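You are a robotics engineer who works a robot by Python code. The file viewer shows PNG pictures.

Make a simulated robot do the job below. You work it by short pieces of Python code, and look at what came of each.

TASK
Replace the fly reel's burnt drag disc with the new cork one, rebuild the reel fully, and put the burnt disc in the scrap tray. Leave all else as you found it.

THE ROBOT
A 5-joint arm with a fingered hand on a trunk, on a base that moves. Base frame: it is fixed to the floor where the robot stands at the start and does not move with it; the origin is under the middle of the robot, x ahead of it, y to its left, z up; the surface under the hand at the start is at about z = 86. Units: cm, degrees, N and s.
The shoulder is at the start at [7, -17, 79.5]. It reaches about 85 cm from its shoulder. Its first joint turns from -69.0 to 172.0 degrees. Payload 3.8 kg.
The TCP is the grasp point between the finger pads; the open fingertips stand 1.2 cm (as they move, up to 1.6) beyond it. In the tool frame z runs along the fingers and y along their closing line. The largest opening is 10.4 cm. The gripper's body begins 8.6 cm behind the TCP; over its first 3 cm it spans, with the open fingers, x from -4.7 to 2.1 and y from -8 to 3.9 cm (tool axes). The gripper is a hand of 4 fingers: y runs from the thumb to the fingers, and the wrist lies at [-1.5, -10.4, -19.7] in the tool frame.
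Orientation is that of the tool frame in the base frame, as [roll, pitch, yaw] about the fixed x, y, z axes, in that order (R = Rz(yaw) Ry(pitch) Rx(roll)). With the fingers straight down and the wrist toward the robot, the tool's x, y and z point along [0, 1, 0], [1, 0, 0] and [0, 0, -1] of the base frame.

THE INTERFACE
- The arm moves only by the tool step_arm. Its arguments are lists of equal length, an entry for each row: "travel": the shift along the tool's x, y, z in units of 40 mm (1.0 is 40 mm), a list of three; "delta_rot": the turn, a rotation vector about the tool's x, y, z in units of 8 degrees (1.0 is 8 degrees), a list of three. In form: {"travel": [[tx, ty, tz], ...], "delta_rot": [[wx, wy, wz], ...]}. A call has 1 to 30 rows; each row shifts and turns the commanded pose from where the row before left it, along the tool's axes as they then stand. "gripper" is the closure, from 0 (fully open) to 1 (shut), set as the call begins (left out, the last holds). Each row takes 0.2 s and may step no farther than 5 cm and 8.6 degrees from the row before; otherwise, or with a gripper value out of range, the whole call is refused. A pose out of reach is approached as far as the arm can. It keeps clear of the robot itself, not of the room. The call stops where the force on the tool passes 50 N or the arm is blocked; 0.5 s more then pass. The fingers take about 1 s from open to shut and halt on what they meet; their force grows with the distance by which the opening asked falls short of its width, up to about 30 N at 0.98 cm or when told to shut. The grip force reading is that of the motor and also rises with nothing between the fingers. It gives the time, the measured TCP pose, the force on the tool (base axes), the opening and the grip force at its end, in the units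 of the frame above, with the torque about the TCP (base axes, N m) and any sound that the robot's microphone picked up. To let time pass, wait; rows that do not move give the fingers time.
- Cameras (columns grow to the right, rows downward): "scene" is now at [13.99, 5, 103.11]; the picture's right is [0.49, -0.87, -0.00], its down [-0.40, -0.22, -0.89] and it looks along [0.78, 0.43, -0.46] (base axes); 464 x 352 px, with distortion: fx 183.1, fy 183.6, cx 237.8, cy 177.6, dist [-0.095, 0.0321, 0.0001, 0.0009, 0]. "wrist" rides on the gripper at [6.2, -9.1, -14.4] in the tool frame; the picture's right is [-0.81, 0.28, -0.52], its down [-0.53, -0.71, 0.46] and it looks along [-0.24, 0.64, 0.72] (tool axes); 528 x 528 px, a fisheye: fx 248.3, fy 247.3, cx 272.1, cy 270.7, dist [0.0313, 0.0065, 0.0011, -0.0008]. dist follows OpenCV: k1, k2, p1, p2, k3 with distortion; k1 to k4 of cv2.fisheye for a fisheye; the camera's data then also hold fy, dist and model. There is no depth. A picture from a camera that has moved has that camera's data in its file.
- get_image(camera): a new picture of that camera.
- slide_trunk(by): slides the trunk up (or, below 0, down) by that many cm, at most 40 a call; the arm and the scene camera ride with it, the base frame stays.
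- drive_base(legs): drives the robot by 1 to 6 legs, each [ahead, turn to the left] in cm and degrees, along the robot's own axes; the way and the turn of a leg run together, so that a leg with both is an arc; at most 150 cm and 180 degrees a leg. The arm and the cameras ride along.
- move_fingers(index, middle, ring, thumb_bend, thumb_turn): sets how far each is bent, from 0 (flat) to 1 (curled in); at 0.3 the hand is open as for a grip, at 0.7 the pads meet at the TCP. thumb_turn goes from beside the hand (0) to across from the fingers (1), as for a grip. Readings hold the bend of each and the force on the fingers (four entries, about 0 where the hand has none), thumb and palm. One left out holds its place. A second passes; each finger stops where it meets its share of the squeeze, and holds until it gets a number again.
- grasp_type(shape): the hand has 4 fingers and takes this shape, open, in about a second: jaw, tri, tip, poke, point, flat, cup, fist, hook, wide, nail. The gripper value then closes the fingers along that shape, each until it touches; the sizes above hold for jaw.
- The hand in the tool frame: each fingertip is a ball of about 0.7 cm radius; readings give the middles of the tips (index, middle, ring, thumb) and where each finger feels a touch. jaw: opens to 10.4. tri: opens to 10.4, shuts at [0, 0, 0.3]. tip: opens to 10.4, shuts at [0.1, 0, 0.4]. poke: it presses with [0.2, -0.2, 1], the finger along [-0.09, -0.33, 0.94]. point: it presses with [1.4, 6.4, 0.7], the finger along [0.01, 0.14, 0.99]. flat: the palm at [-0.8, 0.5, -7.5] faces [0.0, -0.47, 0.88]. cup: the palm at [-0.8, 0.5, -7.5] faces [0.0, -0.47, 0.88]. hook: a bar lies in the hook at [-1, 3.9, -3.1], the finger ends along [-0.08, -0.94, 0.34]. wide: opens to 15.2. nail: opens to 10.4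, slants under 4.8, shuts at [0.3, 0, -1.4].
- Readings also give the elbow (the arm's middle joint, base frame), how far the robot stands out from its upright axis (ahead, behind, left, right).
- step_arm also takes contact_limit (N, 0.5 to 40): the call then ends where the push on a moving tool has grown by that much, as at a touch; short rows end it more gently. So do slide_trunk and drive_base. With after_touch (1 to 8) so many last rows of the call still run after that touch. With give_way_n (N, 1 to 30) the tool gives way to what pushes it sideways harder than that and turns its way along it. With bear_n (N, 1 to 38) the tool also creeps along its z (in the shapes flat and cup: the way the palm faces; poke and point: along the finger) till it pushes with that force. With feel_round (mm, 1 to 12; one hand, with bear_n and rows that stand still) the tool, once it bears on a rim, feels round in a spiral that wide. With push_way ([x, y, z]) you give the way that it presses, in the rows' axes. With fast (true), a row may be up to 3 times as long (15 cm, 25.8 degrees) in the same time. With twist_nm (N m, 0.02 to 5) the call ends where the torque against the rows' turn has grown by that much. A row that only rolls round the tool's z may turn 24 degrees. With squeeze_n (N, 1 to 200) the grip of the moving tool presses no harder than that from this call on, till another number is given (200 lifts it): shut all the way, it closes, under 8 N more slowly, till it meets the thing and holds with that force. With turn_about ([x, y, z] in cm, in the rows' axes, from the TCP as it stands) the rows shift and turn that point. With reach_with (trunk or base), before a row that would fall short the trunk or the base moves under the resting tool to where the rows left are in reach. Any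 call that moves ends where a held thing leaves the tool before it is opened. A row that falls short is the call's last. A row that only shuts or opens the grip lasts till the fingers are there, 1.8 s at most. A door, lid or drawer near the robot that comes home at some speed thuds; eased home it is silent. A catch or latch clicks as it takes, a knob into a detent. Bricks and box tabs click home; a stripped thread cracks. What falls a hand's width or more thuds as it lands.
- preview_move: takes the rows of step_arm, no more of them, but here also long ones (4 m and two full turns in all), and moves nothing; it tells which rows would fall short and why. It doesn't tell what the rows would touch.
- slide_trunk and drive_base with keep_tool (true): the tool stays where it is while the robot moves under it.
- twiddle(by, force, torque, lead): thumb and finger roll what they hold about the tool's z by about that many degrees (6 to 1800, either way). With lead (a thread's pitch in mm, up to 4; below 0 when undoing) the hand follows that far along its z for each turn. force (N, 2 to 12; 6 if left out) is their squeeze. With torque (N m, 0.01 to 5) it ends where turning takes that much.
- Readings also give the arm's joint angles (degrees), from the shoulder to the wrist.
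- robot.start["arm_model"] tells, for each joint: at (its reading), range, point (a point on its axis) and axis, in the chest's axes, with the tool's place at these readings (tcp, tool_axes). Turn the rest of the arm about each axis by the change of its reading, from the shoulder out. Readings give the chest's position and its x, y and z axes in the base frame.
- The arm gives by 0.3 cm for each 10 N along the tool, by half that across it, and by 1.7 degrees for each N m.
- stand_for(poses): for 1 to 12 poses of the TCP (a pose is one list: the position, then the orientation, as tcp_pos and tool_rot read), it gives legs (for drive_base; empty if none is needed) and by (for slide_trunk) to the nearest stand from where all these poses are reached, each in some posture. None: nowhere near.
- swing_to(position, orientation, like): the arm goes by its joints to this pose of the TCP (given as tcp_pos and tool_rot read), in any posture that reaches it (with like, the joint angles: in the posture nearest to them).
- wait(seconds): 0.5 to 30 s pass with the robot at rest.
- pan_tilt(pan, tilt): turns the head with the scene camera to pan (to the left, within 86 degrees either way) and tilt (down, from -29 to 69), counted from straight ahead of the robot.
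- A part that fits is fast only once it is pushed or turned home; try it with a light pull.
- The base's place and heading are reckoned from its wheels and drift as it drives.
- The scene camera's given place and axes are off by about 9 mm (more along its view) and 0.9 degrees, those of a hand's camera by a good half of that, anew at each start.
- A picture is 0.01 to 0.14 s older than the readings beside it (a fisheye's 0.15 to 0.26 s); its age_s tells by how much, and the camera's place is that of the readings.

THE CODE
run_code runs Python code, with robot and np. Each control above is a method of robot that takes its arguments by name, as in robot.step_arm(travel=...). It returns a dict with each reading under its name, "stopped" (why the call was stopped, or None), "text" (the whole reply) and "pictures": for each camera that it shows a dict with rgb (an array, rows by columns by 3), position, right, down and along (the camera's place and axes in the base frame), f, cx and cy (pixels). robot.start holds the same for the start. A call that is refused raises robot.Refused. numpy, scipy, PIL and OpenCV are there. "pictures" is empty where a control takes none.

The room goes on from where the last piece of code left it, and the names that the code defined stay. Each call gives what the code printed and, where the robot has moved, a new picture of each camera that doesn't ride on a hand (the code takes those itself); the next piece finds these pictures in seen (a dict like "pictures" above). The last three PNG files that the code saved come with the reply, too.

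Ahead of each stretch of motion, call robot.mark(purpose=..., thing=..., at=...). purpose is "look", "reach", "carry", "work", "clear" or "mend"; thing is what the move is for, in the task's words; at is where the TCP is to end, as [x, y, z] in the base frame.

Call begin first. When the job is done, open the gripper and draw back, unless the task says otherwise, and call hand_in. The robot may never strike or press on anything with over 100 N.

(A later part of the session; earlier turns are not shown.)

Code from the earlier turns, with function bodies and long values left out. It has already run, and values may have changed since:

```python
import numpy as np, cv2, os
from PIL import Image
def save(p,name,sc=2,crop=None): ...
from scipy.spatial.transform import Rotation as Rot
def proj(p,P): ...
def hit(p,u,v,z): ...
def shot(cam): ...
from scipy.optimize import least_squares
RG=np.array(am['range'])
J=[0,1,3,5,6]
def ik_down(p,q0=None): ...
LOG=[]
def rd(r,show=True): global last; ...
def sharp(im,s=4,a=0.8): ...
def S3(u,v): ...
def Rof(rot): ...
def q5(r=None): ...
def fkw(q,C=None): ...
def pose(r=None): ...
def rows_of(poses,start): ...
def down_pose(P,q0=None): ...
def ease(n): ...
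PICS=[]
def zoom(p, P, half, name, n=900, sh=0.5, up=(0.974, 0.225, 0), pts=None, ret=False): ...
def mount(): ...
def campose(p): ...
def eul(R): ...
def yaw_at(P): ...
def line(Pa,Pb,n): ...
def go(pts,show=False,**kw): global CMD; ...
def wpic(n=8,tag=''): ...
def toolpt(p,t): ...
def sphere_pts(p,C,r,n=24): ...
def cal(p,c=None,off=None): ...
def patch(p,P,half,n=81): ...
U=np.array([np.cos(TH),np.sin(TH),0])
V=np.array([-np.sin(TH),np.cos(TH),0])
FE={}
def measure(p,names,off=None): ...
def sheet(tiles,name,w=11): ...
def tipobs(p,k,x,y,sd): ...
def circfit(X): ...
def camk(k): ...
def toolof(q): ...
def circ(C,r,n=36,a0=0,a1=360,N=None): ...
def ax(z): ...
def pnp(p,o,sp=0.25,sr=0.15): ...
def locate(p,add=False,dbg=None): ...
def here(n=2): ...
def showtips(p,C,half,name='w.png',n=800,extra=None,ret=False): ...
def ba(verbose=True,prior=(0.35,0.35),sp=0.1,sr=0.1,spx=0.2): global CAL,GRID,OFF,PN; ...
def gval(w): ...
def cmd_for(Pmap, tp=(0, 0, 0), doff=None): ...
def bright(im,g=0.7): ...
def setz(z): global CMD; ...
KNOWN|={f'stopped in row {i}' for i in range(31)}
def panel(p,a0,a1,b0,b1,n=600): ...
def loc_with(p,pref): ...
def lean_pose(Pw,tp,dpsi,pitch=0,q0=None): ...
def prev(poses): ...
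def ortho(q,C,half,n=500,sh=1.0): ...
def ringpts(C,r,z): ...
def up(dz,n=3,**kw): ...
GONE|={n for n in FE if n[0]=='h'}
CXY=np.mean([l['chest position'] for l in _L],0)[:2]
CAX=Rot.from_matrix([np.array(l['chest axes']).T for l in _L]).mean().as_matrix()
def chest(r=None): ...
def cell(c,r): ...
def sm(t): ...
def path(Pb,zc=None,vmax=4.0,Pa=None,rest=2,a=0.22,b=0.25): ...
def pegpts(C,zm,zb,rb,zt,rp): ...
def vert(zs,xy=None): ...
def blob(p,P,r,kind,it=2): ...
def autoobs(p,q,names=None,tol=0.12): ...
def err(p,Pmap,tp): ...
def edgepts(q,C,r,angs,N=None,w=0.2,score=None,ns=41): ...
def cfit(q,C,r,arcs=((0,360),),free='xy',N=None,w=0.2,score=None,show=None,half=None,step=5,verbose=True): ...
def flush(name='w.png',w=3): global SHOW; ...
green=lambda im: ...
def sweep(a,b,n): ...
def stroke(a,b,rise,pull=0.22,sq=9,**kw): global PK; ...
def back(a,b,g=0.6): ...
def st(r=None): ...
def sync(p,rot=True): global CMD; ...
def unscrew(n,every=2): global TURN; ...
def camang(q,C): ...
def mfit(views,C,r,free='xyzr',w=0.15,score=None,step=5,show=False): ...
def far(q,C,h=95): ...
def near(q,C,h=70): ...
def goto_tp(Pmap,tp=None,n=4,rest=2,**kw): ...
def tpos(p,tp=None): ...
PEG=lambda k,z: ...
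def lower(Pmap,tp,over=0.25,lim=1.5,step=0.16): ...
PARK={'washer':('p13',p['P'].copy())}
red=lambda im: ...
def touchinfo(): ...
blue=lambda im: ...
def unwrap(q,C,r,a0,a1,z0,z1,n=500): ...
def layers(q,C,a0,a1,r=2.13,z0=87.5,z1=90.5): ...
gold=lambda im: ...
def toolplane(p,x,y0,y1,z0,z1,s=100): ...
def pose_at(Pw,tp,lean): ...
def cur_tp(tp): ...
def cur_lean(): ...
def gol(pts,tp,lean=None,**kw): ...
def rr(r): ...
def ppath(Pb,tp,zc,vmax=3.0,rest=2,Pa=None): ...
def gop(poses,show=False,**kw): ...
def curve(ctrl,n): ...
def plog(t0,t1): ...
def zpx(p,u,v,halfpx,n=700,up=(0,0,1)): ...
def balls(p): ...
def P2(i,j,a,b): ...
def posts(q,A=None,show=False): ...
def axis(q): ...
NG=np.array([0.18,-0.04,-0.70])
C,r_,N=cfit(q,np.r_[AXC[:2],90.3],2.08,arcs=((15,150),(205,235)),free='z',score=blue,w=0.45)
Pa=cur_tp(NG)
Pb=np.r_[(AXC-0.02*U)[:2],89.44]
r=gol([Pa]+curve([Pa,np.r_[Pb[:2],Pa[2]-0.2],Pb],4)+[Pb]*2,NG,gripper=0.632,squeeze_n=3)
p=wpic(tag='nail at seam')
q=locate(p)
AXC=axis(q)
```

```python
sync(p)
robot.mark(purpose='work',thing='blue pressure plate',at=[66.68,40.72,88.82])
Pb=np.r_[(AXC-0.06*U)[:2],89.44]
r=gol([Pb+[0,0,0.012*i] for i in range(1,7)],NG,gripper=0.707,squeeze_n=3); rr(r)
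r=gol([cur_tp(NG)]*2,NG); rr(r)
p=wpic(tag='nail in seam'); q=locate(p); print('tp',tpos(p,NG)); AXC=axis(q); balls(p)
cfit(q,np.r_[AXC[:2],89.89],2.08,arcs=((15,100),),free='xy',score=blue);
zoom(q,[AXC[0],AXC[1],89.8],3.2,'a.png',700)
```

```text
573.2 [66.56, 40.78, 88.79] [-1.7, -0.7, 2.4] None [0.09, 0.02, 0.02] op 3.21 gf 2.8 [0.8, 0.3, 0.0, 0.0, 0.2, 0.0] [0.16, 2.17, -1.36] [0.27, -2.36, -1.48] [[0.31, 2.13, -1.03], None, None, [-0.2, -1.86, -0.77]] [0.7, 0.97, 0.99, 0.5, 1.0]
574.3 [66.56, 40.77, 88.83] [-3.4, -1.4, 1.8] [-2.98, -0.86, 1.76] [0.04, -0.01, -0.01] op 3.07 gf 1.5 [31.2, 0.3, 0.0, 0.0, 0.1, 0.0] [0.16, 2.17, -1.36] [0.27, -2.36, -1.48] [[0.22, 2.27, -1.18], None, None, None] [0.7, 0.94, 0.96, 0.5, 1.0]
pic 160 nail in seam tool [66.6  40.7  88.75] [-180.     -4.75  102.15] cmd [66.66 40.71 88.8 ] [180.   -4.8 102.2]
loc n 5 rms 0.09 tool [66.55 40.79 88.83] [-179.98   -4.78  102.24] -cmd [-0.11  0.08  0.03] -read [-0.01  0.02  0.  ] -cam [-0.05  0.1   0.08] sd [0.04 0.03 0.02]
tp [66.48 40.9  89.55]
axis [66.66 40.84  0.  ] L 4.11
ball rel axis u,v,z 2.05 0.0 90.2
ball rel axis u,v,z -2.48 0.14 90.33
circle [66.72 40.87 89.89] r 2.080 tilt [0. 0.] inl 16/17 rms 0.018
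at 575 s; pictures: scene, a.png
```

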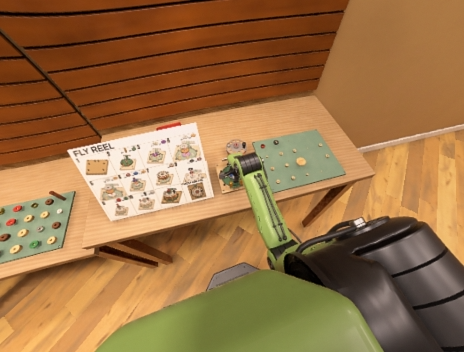

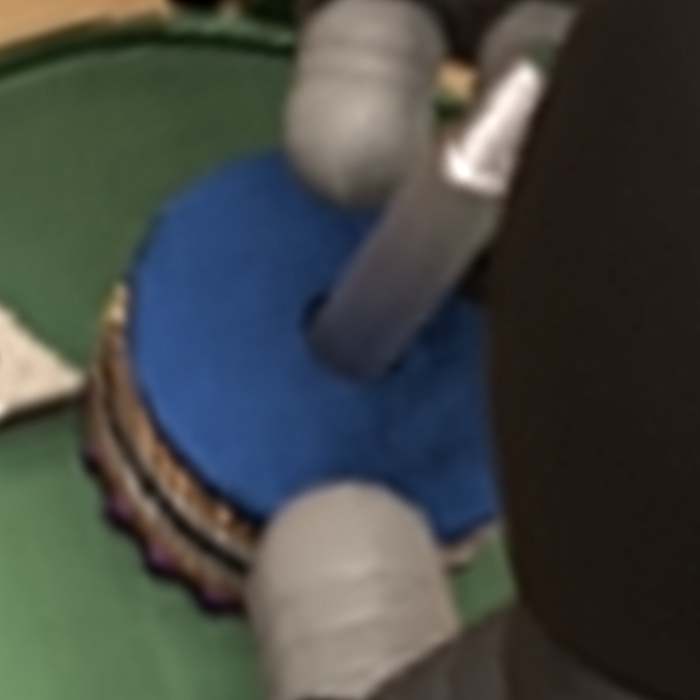

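```python
robot.mark(purpose='carry',thing='blue pressure plate',at=[66.7,40.72,90.0])
Pa=cur_tp(NG); Pb=np.r_[(AXC+0.0*U)[:2],90.7]
r=gol(curve([Pa,Pb],7)+[Pb]*2,NG); rr(r); print(r['stopped'])
p=wpic(tag='plate lifting'); q=locate(p); print('tp',tpos(p,NG)); AXC=axis(q); balls(p)
C,r_,N=cfit(q,np.r_[AXC[:2],p['P'][2]+0.9],2.08,arcs=((15,150),(205,235)),free='z',score=blue,w=0.45)
print('plate top in tool',(p['R'].T@(C-p['P'])).round(2))
zoom(q,[AXC[0],AXC[1],90.2],3.2,'a.png',700)
```

```text
576.8 [66.68, 40.82, 89.94] [-1.6, -0.6, -0.8] [-1.2, -0.87, -0.53] [0.02, -0.01, -0.02] op 2.92 gf 0.5 [7.6, 0.2, 0.0, 0.1, 1.0, 0.1] [0.19, 2.11, -1.39] [0.16, -2.31, -1.44] [[0.06, 1.97, -0.83], None, None, [-0.07, -1.72, -0.65]] [0.71, 0.94, 0.96, 0.5, 1.0]
None
pic 161 plate lifting tool [66.5  40.75 89.93] [-179.9    -4.78  102.27] cmd [66.73 40.73 89.99] [180.    -4.8  102.18]
loc n 7 rms 0.12 tool [66.51 40.78 89.93] [-179.95   -4.85  102.31] -cmd [-0.22  0.05 -0.06] -read [-0.17 -0.04 -0.01] -cam [ 0.01  0.03 -0.  ] sd [0.01 0.02 0.01]
tp [66.45 40.89 90.64]
axis [66.66 40.85  0.  ] L 4.13
ball rel axis u,v,z 1.95 0.02 91.33
ball rel axis u,v,z -2.47 0.01 91.38
circle [66.66 40.85 90.95] r 2.080 tilt [0. 0.] inl 17/33 rms 0.023
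plate top in tool [ 0.13  0.16 -1.01]
at 577 s; pictures: scene, a.png
```

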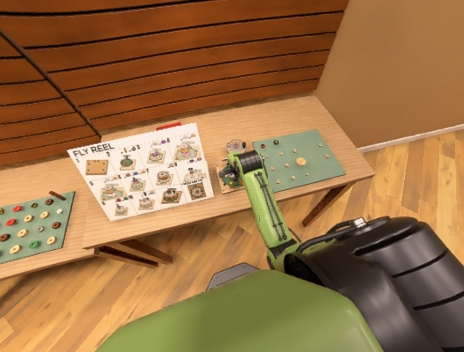

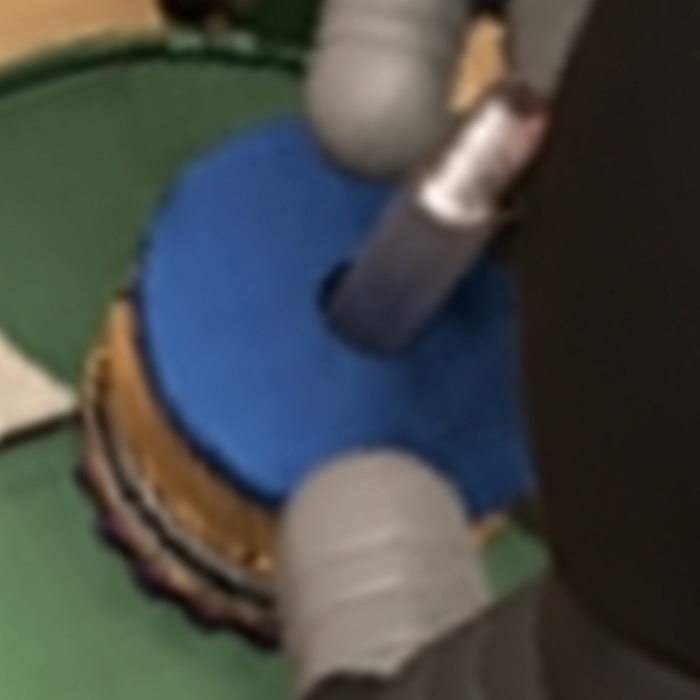

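```python
sync(p)
robot.mark(purpose='carry',thing='blue pressure plate',at=[66.5,40.72,94.2])
Pa=cur_tp(NG); Pb=np.r_[(Pa-0.06*U-0.04*V)[:2],94.8]
r=gol(curve([Pa,np.r_[Pb[:2],Pa[2]+0.3],Pb],10)+[Pb]*2,NG,contact_limit=2.2); rr(r); print(r['stopped'])
p=wpic(tag='plate lifted'); q=locate(p); print('tp',tpos(p,NG)); AXC=axis(q); balls(p)
C,r_,N=cfit(q,tpos(p,[0.13,0.2,-1.0]),2.08,arcs=((15,150),(205,235)),free='xyz',score=blue,w=0.45)
print('plate top in tool',(p['R'].T@(C-p['P'])).round(2))
zoom(q,tpos(p,NG),4.2,'a.png',700)
```

```text
579.5 [66.65, 40.78, 94.05] [-0.4, 0.0, -0.2] [-0.51, 0.25, -0.16] [0.01, 0.0, -0.02] op 2.95 gf 0.3 [6.3, 0.1, 0.0, 0.1, 0.5, 0.0] [0.2, 2.17, -1.4] [0.32, -2.34, -1.53] [[0.06, 2.12, -0.81], None, None, [-0.08, -1.68, -0.64]] [0.7, 0.94, 0.96, 0.5, 1.0]
None
pic 162 plate lifted tool [66.66 40.69 94.06] [-179.96   -4.67  102.21] cmd [66.46 40.73 94.09] [-180.     -4.8   102.28]
loc n 9 rms 0.08 tool [66.66 40.73 94.11] [-179.93   -4.68  102.2 ] -cmd [0.2  0.   0.02] -read [ 0.01 -0.05  0.06] -cam [-0.    0.04  0.05] sd [0.02 0.02 0.01]
tp [66.6  40.84 94.82]
axis [66.68 40.84  0.  ] L 4.16
ball rel axis u,v,z 2.13 -0.03 95.52
ball rel axis u,v,z -2.38 0.11 95.66
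circle [66.89 40.89 94.95] r 2.080 tilt [0. 0.] inl 25/33 rms 0.020
plate top in tool [ 0.18  0.26 -0.83]
at 580 s; pictures: scene, a.png
```

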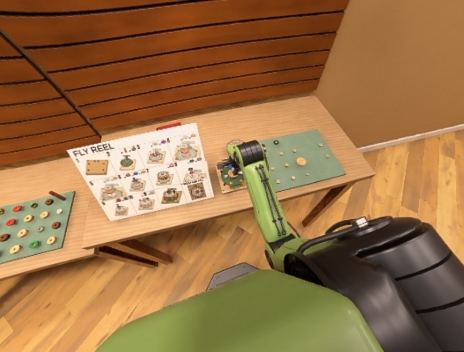

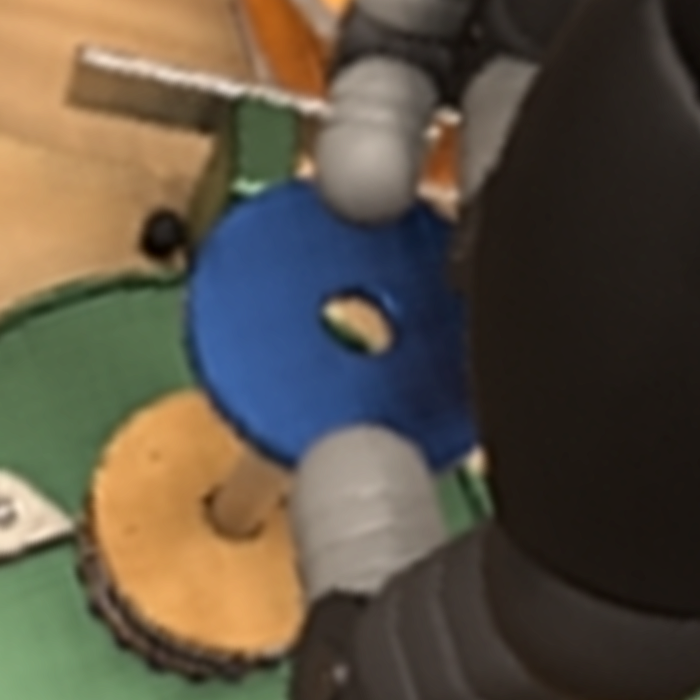

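```python
print(RG[J]); print(CXY,CAX)
def reach(c,h,P,q0=np.array([20,0,100,-70,0.])):
    Rc=Rot.from_euler('z',h,degrees=True).as_matrix()
    q,e,yaw,pts=ik_down(Rc.T@(np.array(P,float)-c),q0)
    return q,e,yaw+h
print(reach(np.r_[CXY,134.4],19.3,[66.66,40.8,88.5]))
for k in ('p01','p02','p11','p12','p00','p21','p22'): print(k,reach(np.r_[CXY,134.4],19.3,PEG(k,87.1)))
```

```text
[[ -66.  170.]
 [ -23.  147.]
 [   2.  144.]
 [-115.  115.]
 [-172.  172.]]
[12.54 38.11] [[ 0.94 -0.33  0.  ]
 [ 0.33  0.94 -0.  ]
 [-0.    0.    1.  ]]
(array([  6.79,  -0.15, 103.74, -73.54,  -0.24]), np.float64(4.641933325513741e-13), np.float64(109.50708849062069))
p01 (array([  2.1 ,  21.35, 102.15, -73.43,  37.21]), np.float64(3.835465145565915e-14), np.float64(77.24368401128999))
p02 (array([ 14.04,  18.73,  87.28, -69.26,  31.18]), np.float64(1.3303065774379157e-10), np.float64(78.8049654919245))
p11 (array([  3.06,  28.17,  97.37, -75.74,  51.58]), np.float64(1.255934754315537e-10), np.float64(62.47177670629607))
p12 (array([ 15.27,  24.76,  82.24, -69.79,  42.19]), np.float64(5.9819758180431e-14), np.float64(66.47063281479006))
p00 (array([-10.11,  24.75, 114.32, -74.45,  43.23]), np.float64(8.63244458721196e-12), np.float64(77.03207157890407))
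p21 (array([  6.19,  33.21,  89.36, -78.97,  64.83]), np.float64(6.309976185404499e-11), np.float64(45.74084233197553))
p22 (array([ 18.21,  29.71,  74.05, -69.67,  51.49]), np.float64(6.037809200770393e-14), np.float64(54.076972424989805))
at 580 s; pictures: none, as the robot has not moved
```

```python
import itertools,time
t0=time.time()
# table of yaw for targets in the chest frame
TAB={}
for dz in (-60,-53,-46,-39,-32):
    row=[]
    for x in (40,46,52,58,64,70):
        line_=[]
        for y in (-45,-35,-25,-17,-10,-5,0,5,10):
            q,e,yaw,_=ik_down(np.array([x,y,dz],float),np.array([20,0,100,-70,0.]))
            line_.append('%4.0f'%(yaw-90) if e<0.02 else '   .')
        print(dz,x,' '.join(line_))
    print()
print(time.time()-t0)
```

```text
-60 40  -46  -28  -13   -2    7   14   22    .    .
-60 46  -45  -28  -13   -2    8   15   22   30    .
-60 52  -42  -28  -13   -2    8   15   22   29   36
-60 58  -38  -26  -13   -2    7   14   21   27   33
-60 64    .    .  -12   -2    7   13    .    .    .
-60 70    .    .    .    .    .    .    .    .    .

-53 40  -59  -34  -15   -2    9   17   26    .    .
-53 46  -54  -33  -16   -2    9   17   26    .    .
-53 52  -49  -32  -15   -2    9   17   25   33    .
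-53 58  -43  -29  -14   -2    8   16   23   31   37
-53 64  -36  -26  -13   -2    7   14   21   27   32
-53 70    .    .  -11   -2    6    .    .    .    .

-46 40  -79  -42  -19   -3   11   21    .    .    .
-46 46  -65  -40  -19   -3   11   21   31    .    .
-46 52  -56  -37  -17   -3   10   19   29   38    .
-46 58  -49  -33  -16   -3    9   18   26   34    .
-46 64  -42  -29  -14   -2    8   16   23   30   36
-46 70    .  -25  -13   -2    7   14   20   25    .

-39 40    .  -54  -23   -4   13   26    .    .    .
-39 46  -77  -47  -22   -3   12   24    .    .    .
-39 52  -64  -42  -20   -3   11   22   33    .    .
-39 58  -54  -37  -18   -3   10   20   29   38    .
-39 64  -45  -32  -16   -3    9   17   25   32   39
-39 70  -37  -27  -14   -2    8   15   21   27   32

-32 40    .    .  -28   -4   16   31    .    .    .
-32 46    .  -54  -25   -4   14   28    .    .    .
-32 52  -69  -46  -22   -4   13   24   36    .    .
-32 58  -57  -39  -19   -3   11   21   31   40    .
-32 64  -48  -34  -17   -3   10   18   26   34    .
-32 70  -39  -28  -14   -2    8   15   22   28   33

4.179579973220825
at 580 s; pictures: none, as the robot has not moved
```

```python
im=toolplane(PICS[162],0.15,0.5,7.0,-7.0,0.5,s=120)
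Image.fromarray(im).save('a.png')
im=toolplane(PICS[159],0.15,0.5,7.0,-7.0,0.5,s=120)
Image.fromarray(im).save('b.png')
for r in LOG:
    t=r.get('touch')
    if t and t[0] and t[0][1]>4: print(r['time'],r['opening'],r['tcp_pos'][2],r['fingertips'][0],t[0],np.round(np.array(t[0])-r['fingertips'][0],2),r['finger forces'][0],r.get('mean force'))
```

```text
423.2 4.61 88.93 [0.12, 2.99, -1.35] [-0.02, 5.32, -1.75] [-0.14  2.33 -0.4 ] 0.7 [-0.41, -0.16, 0.68]
505.8 4.36 89.04 [0.13, 2.89, -1.43] [-0.04, 5.1, -1.68] [-0.17  2.21 -0.25] 0.8 [-0.42, -0.5, 0.43]
537.8 4.2 88.9 [0.12, 2.79, -1.37] [0.01, 5.16, -1.96] [-0.11  2.37 -0.59] 0.7 [-0.64, -0.18, 0.8]
545.4 4.11 88.7 [0.14, 2.64, -1.47] [-0.02, 5.04, -2.09] [-0.16  2.4  -0.62] 2.5 [-1.55, 0.17, 2.26]
546.5 3.91 88.67 [0.14, 2.64, -1.47] [0.0, 5.13, -2.07] [-0.14  2.49 -0.6 ] 1.3 [0.36, 0.69, 2.36]
547.0 3.86 88.68 [0.14, 2.64, -1.47] [0.02, 5.12, -2.11] [-0.12  2.48 -0.64] 1.2 [0.84, 0.47, 2.14]
547.5 3.86 88.68 [0.14, 2.64, -1.47] [-0.04, 5.15, -2.12] [-0.18  2.51 -0.65] 1.1 [0.51, 0.5, 2.0]
548.0 3.86 88.68 [0.14, 2.64, -1.47] [-0.02, 5.15, -2.05] [-0.16  2.51 -0.58] 1.3 [1.14, 0.66, 2.09]
548.5 3.86 88.68 [0.14, 2.64, -1.47] [-0.02, 5.09, -2.04] [-0.16  2.45 -0.57] 1.2 [0.82, 0.22, 1.95]
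549.0 3.86 88.68 [0.14, 2.64, -1.47] [0.0, 5.13, -2.14] [-0.14  2.49 -0.67] 1.3 [0.12, 0.24, 1.99]
549.5 3.86 88.68 [0.14, 2.64, -1.47] [-0.01, 5.14, -2.11] [-0.15  2.5  -0.64] 1.3 [0.58, 0.43, 2.15]
550.1 3.86 88.68 [0.14, 2.64, -1.47] [0.0, 5.15, -2.08] [-0.14  2.51 -0.61] 1.3 [0.78, 0.3, 2.27]
571.1 3.78 88.71 [0.19, 2.62, -1.39] [0.05, 5.11, -2.0] [-0.14  2.49 -0.61] 1.0 [-1.26, -0.52, 0.83]
at 580 s; pictures: a.png, b.png
```

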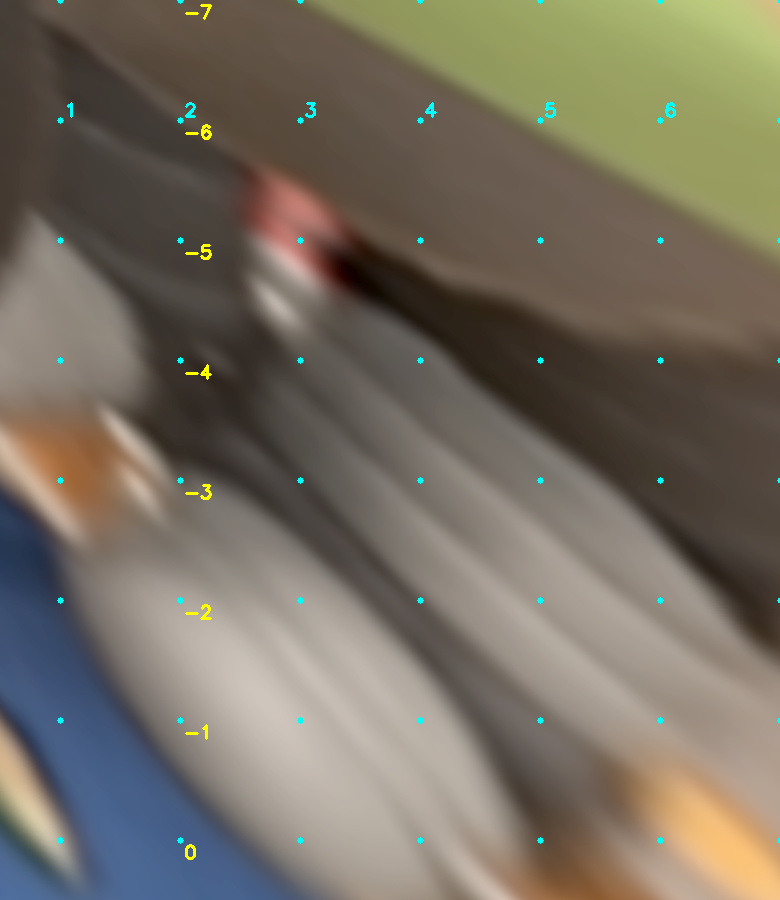

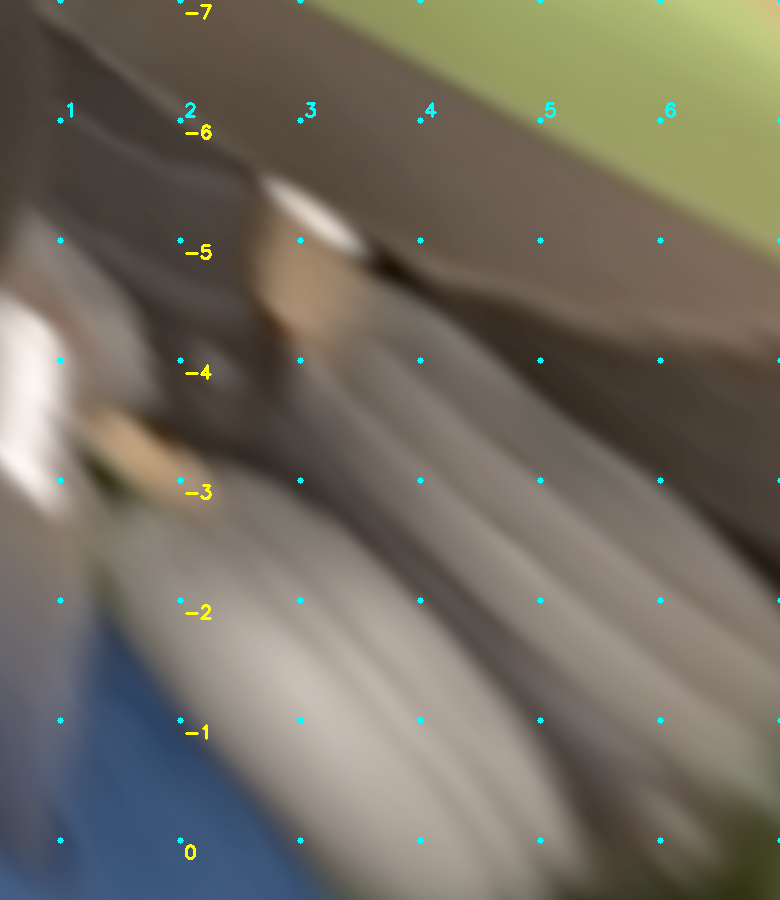

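```python
p=PICS[162]; q=p['q']; SHOW=[]
C0=tpos(p,[0.18,0.26,-0.85])
C,r_,N=cfit(q,C0,2.08,arcs=((15,155),(200,240),(-35,-15)),free='xyzt',score=blue,w=0.2,show=True)
print('plate',(p['R'].T@(C-p['P'])).round(2),'normal in tool',np.degrees(p['R'].T@N).round(1))
Ch,_,_=cfit(q,C,0.52,arcs=((100,260),),free='xy',N=N,score=lambda im:-blue(im),w=0.2,show=True,step=10)
print('hole',(p['R'].T@(Ch-p['P'])).round(2))
flush('a.png')
def evalstand(c,h,cz):
    out=[]
    for n,P in [('reel',[66.66,40.8,88.2]),('reel95',[66.66,40.8,95]),('reel99',[66.66,40.8,98.5])]+[(k,PEG(k,z)) for k in ('p00','p01','p11','p12','p21','p13') for z in (87.1,90)]+[('spool',[81.9,39.1,88.3]),('spool',[81.9,39.1,96]),('brg',[61.2,29,85.4]),('brg',[61.2,29,91]),('knob',[68,30.4,87.2]),('cap',[82.6,26.4,86.8])]:
        q_,e,y=reach(np.r_[c,cz],h,P); out.append('%s:%.0f/%.0f/%.0f%s'%(n,y-90,q_[1],q_[2],'X' if e>0.02 else ''))
    print(c,h,cz,' '.join(out))
evalstand((19.4,12.5),35,134.4); evalstand((19.4,12.5),35,140); evalstand((18.5,9),40,138); evalstand((19,5),46,138)
```

```text
circle [66.93 40.87 94.84] r 2.080 tilt [-6.1  0.2] inl 35/40 rms 0.024
plate [ 0.14  0.29 -0.72] normal in tool [  6.1  -5.9 -56.7]
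circle [67.16 40.81 94.84] r 0.520 tilt [-6.1  0.2] inl 14/16 rms 0.018
hole [ 0.03  0.5  -0.73]
(19.4, 12.5) 35 134.4 reel:55/-13/92 reel95:58/-14/101 reel99:59/-15/105 p00:32/3/121 p00:32/3/125 p01:27/6/110 p01:27/6/115 p11:15/15/113 p11:14/16/118 p12:11/16/100 p12:10/17/105 p21:2/25/114 p21:-2/26/118 p13:9/16/85 p13:8/17/89 spool:37/-1/65 spool:37/-1/77 brg:44/-8/113 brg:45/-8/122 knob:39/-3/105 cap:20/9/82
(19.4, 12.5) 35 140 reel:53/-12/83 reel95:56/-13/94 reel99:57/-14/99 p00:32/2/110 p00:32/3/116 p01:28/5/100 p01:28/6/106 p11:18/14/103 p11:17/15/108 p12:14/14/90 p12:13/15/96 p21:7/23/104 p21:4/24/109 p13:11/15/74 p13:10/15/80 spool:37/-1/52 spool:37/-1/69 brg:43/-7/102 brg:44/-8/113 knob:39/-3/95 cap:21/9/71
(18.5, 9) 40 138 reel:54/-9/82 reel95:56/-10/93 reel99:57/-10/98 p00:35/5/112 p00:35/5/117 p01:30/8/102 p01:29/8/107 p11:19/16/105 p11:17/17/110 p12:14/17/92 p12:13/18/97 p21:7/25/107 p21:4/27/112 p13:11/18/76 p13:10/18/81 spool:37/2/52 spool:37/2/68 brg:45/-4/103 brg:46/-5/113 knob:40/-0/96 cap:21/11/72
(19, 5) 46 138 reel:55/-6/80 reel95:56/-7/91 reel99:57/-7/95 p00:39/6/112 p00:38/7/117 p01:33/10/101 p01:32/11/106 p11:22/18/105 p11:20/20/111 p12:16/20/93 p12:14/21/98 p21:11/27/108 p21:7/29/113 p13:12/20/77 p13:11/21/82 spool:38/5/50 spool:37/5/66 brg:49/-2/102 brg:49/-3/112 knob:42/2/95 cap:23/14/72
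at 580 s; pictures: a.png
```

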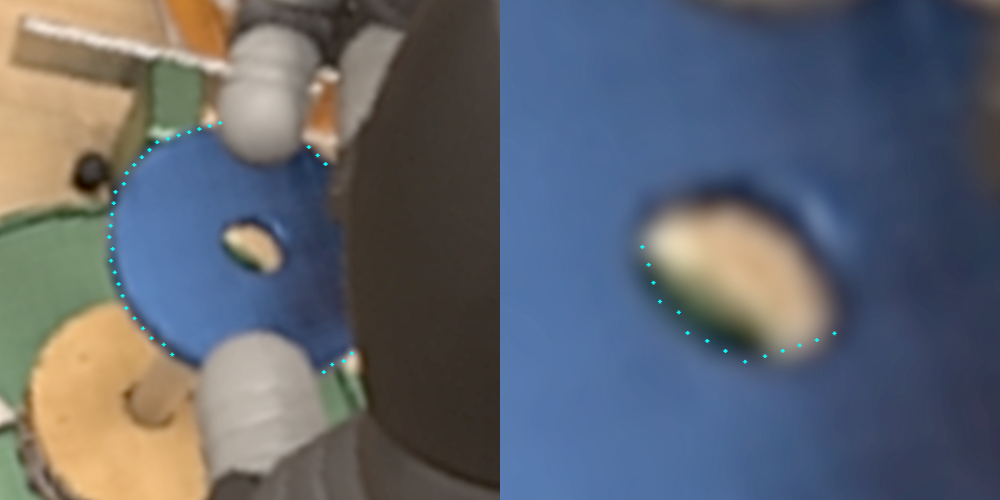

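```python
sync(p); PT=np.array([0.13,0.33,-0.62])
Pb=PEG('p12',88.6)
robot.mark(purpose='carry',thing='blue pressure plate',at=[77.4,18.5,87.25])
pts=ppath(Pb,PT,zc=94.9,vmax=2.6,rest=2)
r=gol(pts,PT); rr(r); print(r['stopped'])
p=wpic(tag='plate over p12'); q=locate(p); print('tp',tpos(p,PT),'peg',PEG('p12',88.2))
SHOW=[]
C,r_,N=cfit(q,tpos(p,[0.14,0.3,-0.73]),2.08,arcs=[(a+eul(p['R'])[2]-102.3,b+eul(p['R'])[2]-102.3) for a,b in ((15,155),(200,240),(-35,-15))],free='xy',score=blue,w=0.25,show=True)
print('plate',(p['R'].T@(C-p['P'])).round(2))
flush('a.png')
```

```text
Traceback (most recent call last):
  File "code10", line 13, in down_pose
    q,e,yaw,pts=ik_down(Rc.T@(np.array(P,float)-c),np.array([20,0,100,-70,0.]) if q0 is None else q0)
                ~~~~~~~^^^^^^^^^^^^^^^^^^^^^^^^^^^^^^^^^^^^^^^^^^^^^^^^^^^^^^^^^^^^^^^^^^^^^^^^^^^^^^
  File "code3", line 20, in ik_down
    r=least_squares(f,q0,bounds=(RG[J,0],RG[J,1]))
  File "code3", line 19, in f
    P,R=fk(q); return np.r_[P-p,30*(R[:,2]-[0,0,-1])]
        ~~^^^
  File "code3", line 10, in fk
    pts.append(R@PT[j]+t)
               ~^~~~~~
ValueError: matmul: Input operand 1 does not have enough dimensions (has 0, gufunc core with signature (n?,k),(k,m?)->(n?,m?) requires 1)
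at 580 s; pictures: none, as the robot has not moved
```

```python
PT=np.array(robot.start['arm_model']['point'])
HP=np.array([0.13,0.33,-0.62])
Pb=PEG('p12',88.6)
robot.mark(purpose='carry',thing='blue pressure plate',at=[77.4,18.5,87.25])
pts=ppath(Pb,HP,zc=94.9,vmax=2.6,rest=2)
r=gol(pts,HP); rr(r); print(r['stopped'])
p=wpic(tag='plate over p12'); q=locate(p); print('tp',tpos(p,HP),'peg',PEG('p12',88.2))
SHOW=[]
def hand_arcs(p,arcs=((15,155),(200,240),(-35,-15))):
    d=eul(p['R'])[2]-102.3; return [(a+d,b+d) for a,b in arcs]
C,r_,N=cfit(q,tpos(p,[0.14,0.3,-0.73]),2.08,arcs=hand_arcs(p),free='xy',score=blue,w=0.25,show=True)
print('plate',(p['R'].T@(C-p['P'])).round(2))
flush('a.png')
```

```text
583.4 [77.33, 18.55, 87.7] [0.7, 0.3, -0.8] [0.2, 0.02, -0.1] [-0.02, 0.0, 0.0] op 2.95 gf 0.8 [6.2, 0.0, 0.1, 0.0, 0.4, 0.0] [0.2, 2.17, -1.4] [0.32, -2.34, -1.53] [[0.08, 2.09, -0.8], None, None, [-0.05, -1.66, -0.7]] [0.7, 0.94, 0.96, 0.5, 1.0]
None
pic 163 plate over p12 tool [77.14 18.61 87.81] [179.95  -5.02  59.12] cmd [77.32 18.62 87.97] [-180.     -4.8    59.38]
loc n 4 rms 0.09 tool [77.22 18.51 87.74] [179.88  -4.83  59.16] -cmd [-0.1  -0.11 -0.23] -read [-0.11 -0.04  0.04] -cam [ 0.08 -0.11 -0.07] sd [0.03 0.03 0.03]
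tp [77.54 18.4  88.37] peg [77.64 18.51 88.2 ]
circle [77.47 18.45 88.48] r 2.080 tilt [0. 0.] inl 29/41 rms 0.023
plate [ 0.14  0.25 -0.73]
at 583 s; pictures: scene, a.png
```

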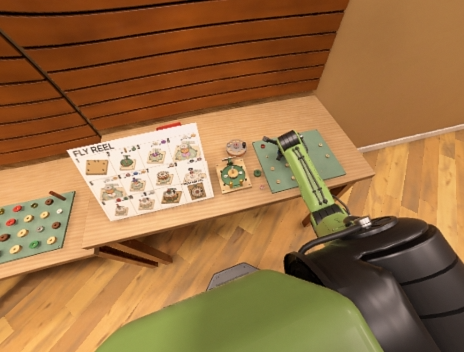

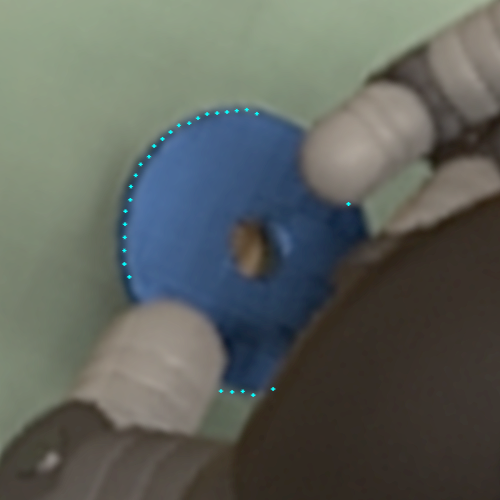

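```python
sync(p); HP=np.array([0.13,0.30,-0.62])
Pa=cur_tp(HP); Pb=PEG('p12',87.68)
pts=[np.r_[Pb[:2],z] for z in np.arange(Pa[2]-0.03,Pb[2]-0.01,-0.11)]
r=gol(pts+[pts[-1]],HP,contact_limit=1.5); rr(r); print(r['stopped'])
p=wpic(tag='plate on p12'); q=locate(p); print('tp',tpos(p,HP))
C,r_,N=cfit(q,tpos(p,[0.14,0.3,-0.73]),2.08,arcs=hand_arcs(p),free='xy',score=blue,w=0.25,show=True)
print('plate',(p['R'].T@(C-p['P'])).round(2))
flush('a.png')
```

```text
585.8 [77.54, 18.68, 87.25] [0.6, 0.0, 0.7] None [0.04, 0.03, -0.01] op 2.94 gf 1.0 [6.2, 0.1, 0.0, 0.1, 1.0, 0.1] [0.2, 2.17, -1.4] [0.32, -2.34, -1.53] [[0.03, 2.18, -0.94], None, None, [-0.03, -1.64, -0.83]] [0.7, 0.94, 0.96, 0.5, 1.0]
None
pic 164 plate on p12 tool [77.46 18.61 87.28] [179.77  -5.07  60.04] cmd [77.34 18.6  87.05] [180.    -4.8   60.08]
loc n 4 rms 0.10 tool [77.39 18.67 87.17] [179.67  -4.85  60.13] -cmd [0.04 0.07 0.12] -read [-0.15 -0.01 -0.08] -cam [-0.08  0.05 -0.11] sd [0.03 0.03 0.03]
tp [77.68 18.58 87.8 ]
circle [77.65 18.58 87.91] r 2.080 tilt [0. 0.] inl 29/40 rms 0.024
plate [ 0.12  0.27 -0.73]
at 586 s; pictures: scene, a.png
```

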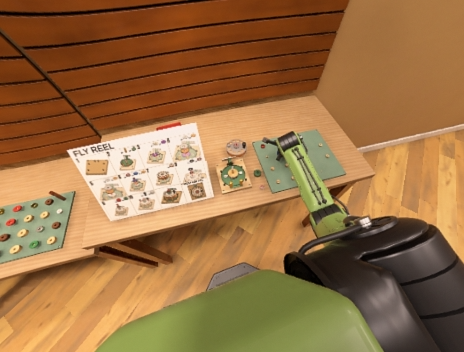

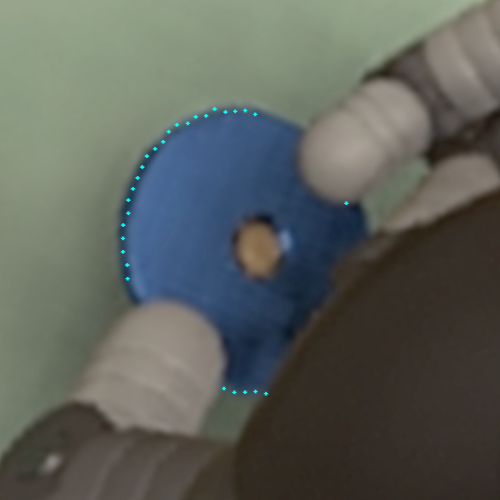

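```python
sync(p)
robot.mark(purpose='clear',thing='blue pressure plate',at=[76,19,95])
Pa=cur_tp(HP)
r=gol([Pa]*3,HP,gripper=0.55,squeeze_n=10); rr(r)
Pb=np.array([73,22,96.5])
pts=curve([Pa,Pa+[0,0,5],Pb],7)
r=gol(pts+[pts[-1]],HP,lean=list(np.linspace(4.8,0,8))); rr(r)
GONE.add('p12'); PARK['plate']=('p12',p['P'].copy())
p=wpic(tag='plate left'); q=locate(p)
SHOW=[]
cfit(q,PEG('p12',88.08),2.08,arcs=far(q,PEG('p12',88),110)[1],free='xy',score=blue,show=True); flush('a.png')
robot.mark(purpose='look',thing='floor to the right',at=list(p['P']))
r=rd(robot.pan_tilt(pan=-86,tilt=35),False)
save(robot.get_image(camera='scene')['pictures']['scene'],'b.png',2)
evalstand((19.5,7),44,134.4)
```

```text
586.8 [77.51, 18.63, 87.16] [-0.8, 0.3, 0.0] [0.01, -0.06, -0.01] [-0.01, 0.03, 0.02] op 4.72 gf 0.2 [0.0, 0.0, 0.0, 0.0, 0.1, 0.1] [0.14, 3.09, -1.41] [0.11, -3.08, -1.56] None [0.6, 0.93, 0.95, 0.39, 1.0]
588.7 [72.7, 21.86, 95.81] [-0.3, -0.7, -0.5] None [-0.03, 0.02, 0.03] op 4.68 gf 0.0 [0.1, 0.0, 0.0, 0.0, 0.0, 0.0] [0.14, 3.09, -1.41] [0.11, -3.08, -1.56] None [0.61, 0.93, 0.95, 0.39, 1.0]
pic 165 plate left tool [72.66 21.89 95.76] [-179.85    0.12   66.55] cmd [72.67 22.   95.88] [-180.      0.     66.65]
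loc n 7 rms 0.19 tool [72.65 21.89 95.77] [-179.96   -0.26   65.84] -cmd [-0.03 -0.11 -0.11] -read [-0.05  0.03 -0.04] -cam [-0.01  0.    0.  ] sd [0.04 0.05 0.03]
circle [77.65 18.49 88.08] r 2.080 tilt [0. 0.] inl 32/44 rms 0.027
(19.5, 7) 44 134.4 reel:56/-8/89 reel95:57/-8/99 reel99:58/-9/102 p00:37/6/120 p00:36/7/124 p01:30/10/109 p01:30/11/114 p11:19/20/113 p11:17/20/118 p12:13/21/101 p12:11/21/105 p21:5/29/115 p21:1/30/119 p13:9/21/85 p13:8/22/90 spool:37/4/63 spool:37/4/75 brg:48/-3/111 brg:49/-4/120 knob:41/2/103 cap:21/14/82
at 590 s; pictures: scene, a.png, b.png
```

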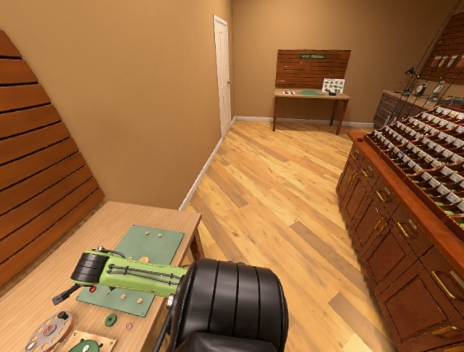

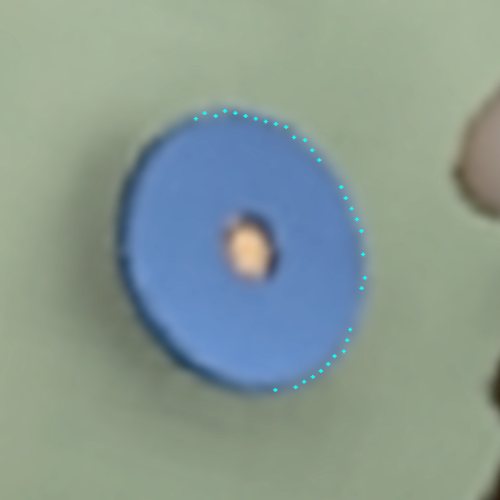

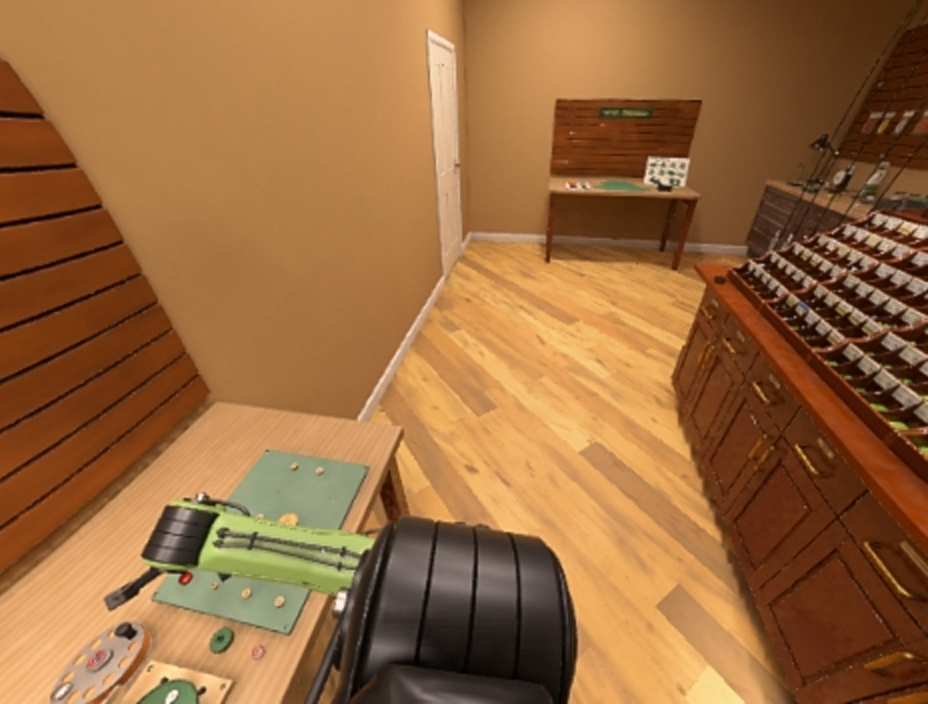

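```python
s=robot.get_image(camera='scene')['pictures']['scene']
for uv in [(336,190),(365,265),(400,350)]:
    X=hit(s,uv[0],uv[1],0); print(uv,np.round(X,1),'u %.1f v %.1f'%(X@U,X@V))
print(last['robot x, y, heading'],last['stands out'])
def legs_end(x,y,h,legs,trace=None):
    for d,t in legs:
        for k in range(20):
            h+=t/40; x+=d/20*np.cos(np.radians(h)); y+=d/20*np.sin(np.radians(h)); h+=t/40
            if trace is not None: trace.append((x,y,h))
    return np.array([x,y,h])
x0=np.array(last['robot x, y, heading']); goal=np.array([18.8,6.8,44])
f=lambda a: legs_end(*x0,[(0,a[0]),(a[1],0),(4,a[2])])-goal
sol=least_squares(f,[-96,30,120]).x; LEGS=[[0,sol[0]],[sol[1],0],[4,sol[2]]]; print(LEGS)
tr=[]; legs_end(*x0,LEGS,tr)
hp=Rot.from_euler('z',-x0[2],degrees=True).as_matrix()[:2,:2]@(np.array(last['tcp_pos'][:2])-x0[:2]); print('hand rel',hp)
for x,y,h in tr[::6]+[tr[-1]]:
    H=np.r_[np.array([x,y])+Rot.from_euler('z',h,degrees=True).as_matrix()[:2,:2]@hp,0]
    print('base u %.0f v %.0f h %.0f hand u %.0f v %.0f'%(np.r_[x,y,0]@U,np.r_[x,y,0]@V,h,H@U,H@V))
```

```text
(336, 190) [ -28.  -201.9    0. ] u -71.7 v -190.8
(365, 265) [-52.7 -93.1   0. ] u -71.9 v -79.3
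(400, 350) [-65.4 -36.6   0. ] u -71.8 v -21.4
[12.19, 38.02, 19.3] [57.2, 27.2, 30.9, 40.7]
[[0, np.float64(-102.54643270138395)], [np.float64(30.34621831701429), 0], [4, np.float64(127.24643270138486)]]
hand rel [ 51.77 -35.23]
base u 20 v 34 h 14 hand u 73 v 1
base u 20 v 34 h -17 hand u 48 v -22
base u 20 v 34 h -47 hand u 16 v -28
base u 20 v 34 h -78 hand u -16 v -17
base u 19 v 27 h -83 hand u -21 v -21
base u 19 v 18 h -83 hand u -22 v -30
base u 18 v 9 h -83 hand u -23 v -39
base u 17 v 4 h -64 hand u -5 v -55
base u 18 v 3 h -26 hand u 36 v -57
base u 19 v 2 h 12 hand u 70 v -33
base u 20 v 3 h 44 hand u 82 v -1
at 590 s; pictures: none, as the robot has not moved
```

```python
f=lambda a: legs_end(*x0,[(0,a[0]),(a[1],0),(0,a[2])])-goal
sol=least_squares(f,[-96,30,120]).x; LEGS=[[0,float(sol[0])],[float(sol[1]),0],[0,float(sol[2])]]; print(LEGS)
robot.mark(purpose='reach',thing='top cork disc',at=[80.5,17.4,95.8])
r=rd(robot.drive_base(legs=LEGS),True)
r=rd(robot.pan_tilt(pan=-20,tilt=58),False)
w=shot('wrist'); save(bright(w['rgb']),'a.png',2)
```

```text
[[0, -97.34568884131106], [31.91207451733266, 0], [0, 122.0456888413111]]
time: 601.9
tcp_pos: [80.08, 15.97, 95.73]
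tool_rot: [-179.8, 0.3, 91.1]
contact_force: [-0.4, -0.1, 0.0]
torque: [0.01, 0.02, 0.02]
opening: 4.68
gripper_force: 0.0
shape: nail
bend: [0.61, 0.93, 0.95, 0.39, 1.0]
finger forces: [0.0, 0.0, 0.1, 0.0, 0.0, 0.0]
fingertips: [[0.14, 3.09, -1.41], [-0.9, -0.43, -4.6], [-2.46, -0.77, -5.5], [0.11, -3.08, -1.56]]
joint angles: [12.5, 24.9, 0.0, 106.2, 0.0, -91.4, 43.0]
elbow: [51.94, -5.59, 104.95]
trunk travel left (down, up): [-79.7, 14.3]
robot x, y, heading: [18.51, 6.31, 43.6]
stands out: [57.2, 27.2, 30.9, 40.7]
chest position: [18.53, 5.89, 134.46]
chest axes: [[0.7245, 0.6893, 0.0], [-0.6893, 0.7245, 0.0003], [0.0002, -0.0002, 1.0]]
head pan, tilt: [-86.0, 34.9]
at 604 s; pictures: scene, a.png
```

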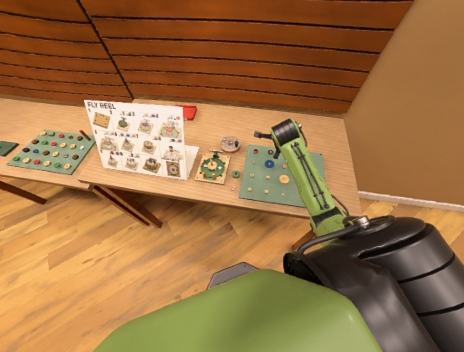

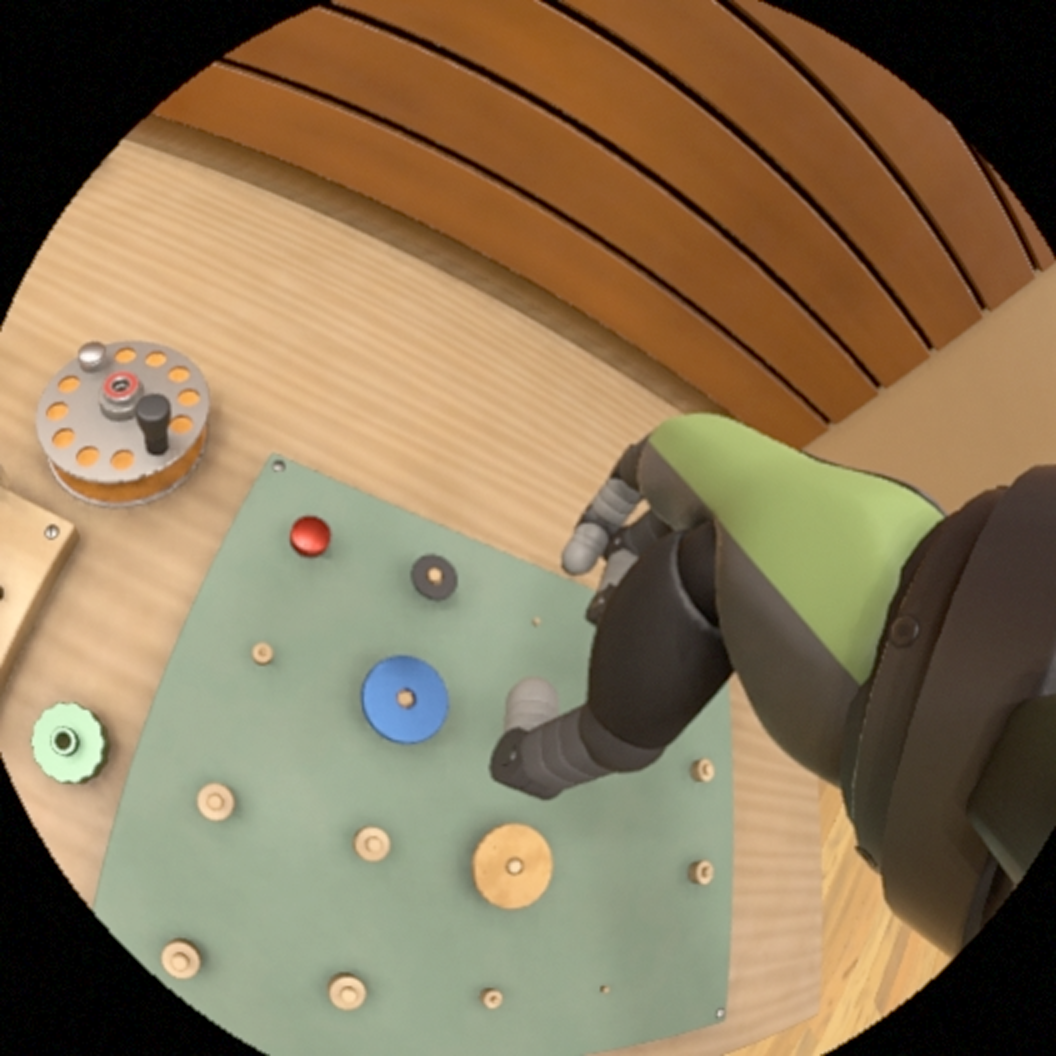

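```python
p=wpic(tag='new stand'); q=cal(p)
obs={'p01':(108,401),'p11':(186,422),'p00':(90,479),'p10':(174,496),'p21':(256.5,433),'p02':(131,326.5),'p41':(350.5,436),'p42':(351.5,385),'sBR':(26,266),'p20':(246,499)}
for k,v_ in obs.items(): print(k,proj(q,FE[k][0]).round(1),v_)
```

```text
pic 166 new stand tool [79.96 15.82 95.86] [-179.81    0.32   91.  ] cmd [72.67 22.   95.88] [-180.      0.     66.65]
p01 [100.7 398.3] (108, 401)
p11 [178.7 420.1] (186, 422)
p00 [ 83.  476.9] (90, 479)
p10 [165.9 494.3] (174, 496)
p21 [250.3 432. ] (256.5, 433)
p02 [124.7 324.5] (131, 326.5)
p41 [346.9 435.8] (350.5, 436)
p42 [347.8 384.4] (351.5, 385)
sBR [ 21.  263.6] (26, 266)
p20 [239.5 498.6] (246, 499)
at 604 s; pictures: none, as the robot has not moved
```

```python
ns=list(obs); X=np.array([FE[n][0] for n in ns]); uv=np.array([obs[n] for n in ns],float)
off=least_squares(lambda o:(proj(cal(p,off=o),X)-uv).ravel(),np.zeros(3)).x
for it in range(2):
    o,t=autoobs(p,cal(p,off=off)); ns=list(o); X=np.array([FE[n][0] for n in ns]); uv=np.array([o[n] for n in ns])
    s_=least_squares(lambda o_:(proj(cal(p,off=o_),X)-uv).ravel(),off); off=s_.x; print(ns,off,np.sqrt((s_.fun**2).mean()))
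def setoff(off):
    global ORZ,OT,OYAW
    Rz=Rot.from_euler('z',off[2],degrees=True).as_matrix(); t=np.array([70+off[0],20+off[1],0])-Rz@[70,20,0]
    ORZ,OT,OYAW=Rz@ORZ,Rz@OT+t,OYAW+off[2]
ORZ,OT,OYAW=np.eye(3),np.zeros(3),0.
setoff(off)
def tomap(r):
    r=dict(r)
    if r.get('_map'): return r
    for k in ('tcp_pos','chest position','elbow'):
        if k in r: r[k]=(ORZ@np.array(r[k],float)+OT).round(2).tolist()
    if 'tool_rot' in r: r['tool_rot']=[r['tool_rot'][0],r['tool_rot'][1],round(r['tool_rot'][2]+OYAW,2)]
    if 'chest axes' in r: r['chest axes']=(np.array(r['chest axes'])@ORZ.T).tolist()
    r['_map']=True
    return r
def rd(r,show=True):
    global last
    r=tomap(r); last=r; LOG.append({k:v for k,v in r.items() if k!='pictures'})
    if show: print(r['text'])
    return r
def shot(cam):
    p=dict(robot.get_image(camera=cam)['pictures'][cam])
    p['position']=ORZ@np.array(p['position'],float)+OT
    for k in ('right','down','along'): p[k]=ORZ@np.array(p[k],float)
    return p
KNOWN=set(KNOWN)|{'_map'}
def mark(purpose,thing,at): robot.mark(purpose=purpose,thing=thing,at=[round(float(x),2) for x in ORZ.T@(np.array(at,float)-OT)])
raw=[LOG[-2],LOG[-1]]
last=tomap(last)
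cs=[tomap(x) for x in raw]
CXY=np.mean([c['chest position'][:2] for c in cs],0); hd=np.mean([np.degrees(np.arctan2(c['chest axes'][0][1],c['chest axes'][0][0])) for c in cs])
CAX=Rot.from_euler('z',hd,degrees=True).as_matrix(); print(CXY,hd)
CMD=pose()
p=wpic(tag='new stand'); q=locate(p)
qj=np.array(last['joint angles'])[J]; Pf,Rf=fkw(qj); print('fk',Pf,eul(Rf),'read',last['tcp_pos'],last['tool_rot'])
print('natural yaw here',yaw_at(p['P']),' at reel',yaw_at(np.array([66.66,40.8,88.6])))
```

```text
['p01', 'p02', 'p10', 'p11', 'p20', 'p21', 'p41', 'p42', 'sBR'] [-0.14  0.59  0.04] 0.4018412057517257
['p01', 'p02', 'p10', 'p11', 'p20', 'p21', 'p41', 'p42', 'sBR'] [-0.14  0.59  0.04] 0.40017058037173875
[18.4   6.45] 43.58116134800453
pic 167 new stand tool [79.82 16.41 95.86] [-179.81    0.32   91.04] cmd [79.94 16.53 95.73] [-179.8     0.2    91.04]
loc n 9 rms 0.14 tool [79.82 16.38 95.74] [-179.83    0.24   91.04] -cmd [-0.12 -0.15  0.01] -read [-0.12 -0.15  0.01] -cam [ 0.   -0.04 -0.12] sd [0.02 0.04 0.02]
fk [79.92 16.57 95.84] [-179.79    0.21   91.03] read [79.94, 16.53, 95.73] [-179.8, 0.2, np.float64(91.04)]
natural yaw here 90.70004814843534  at reel 145.38843218673554
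at 604 s; pictures: none, as the robot has not moved
```

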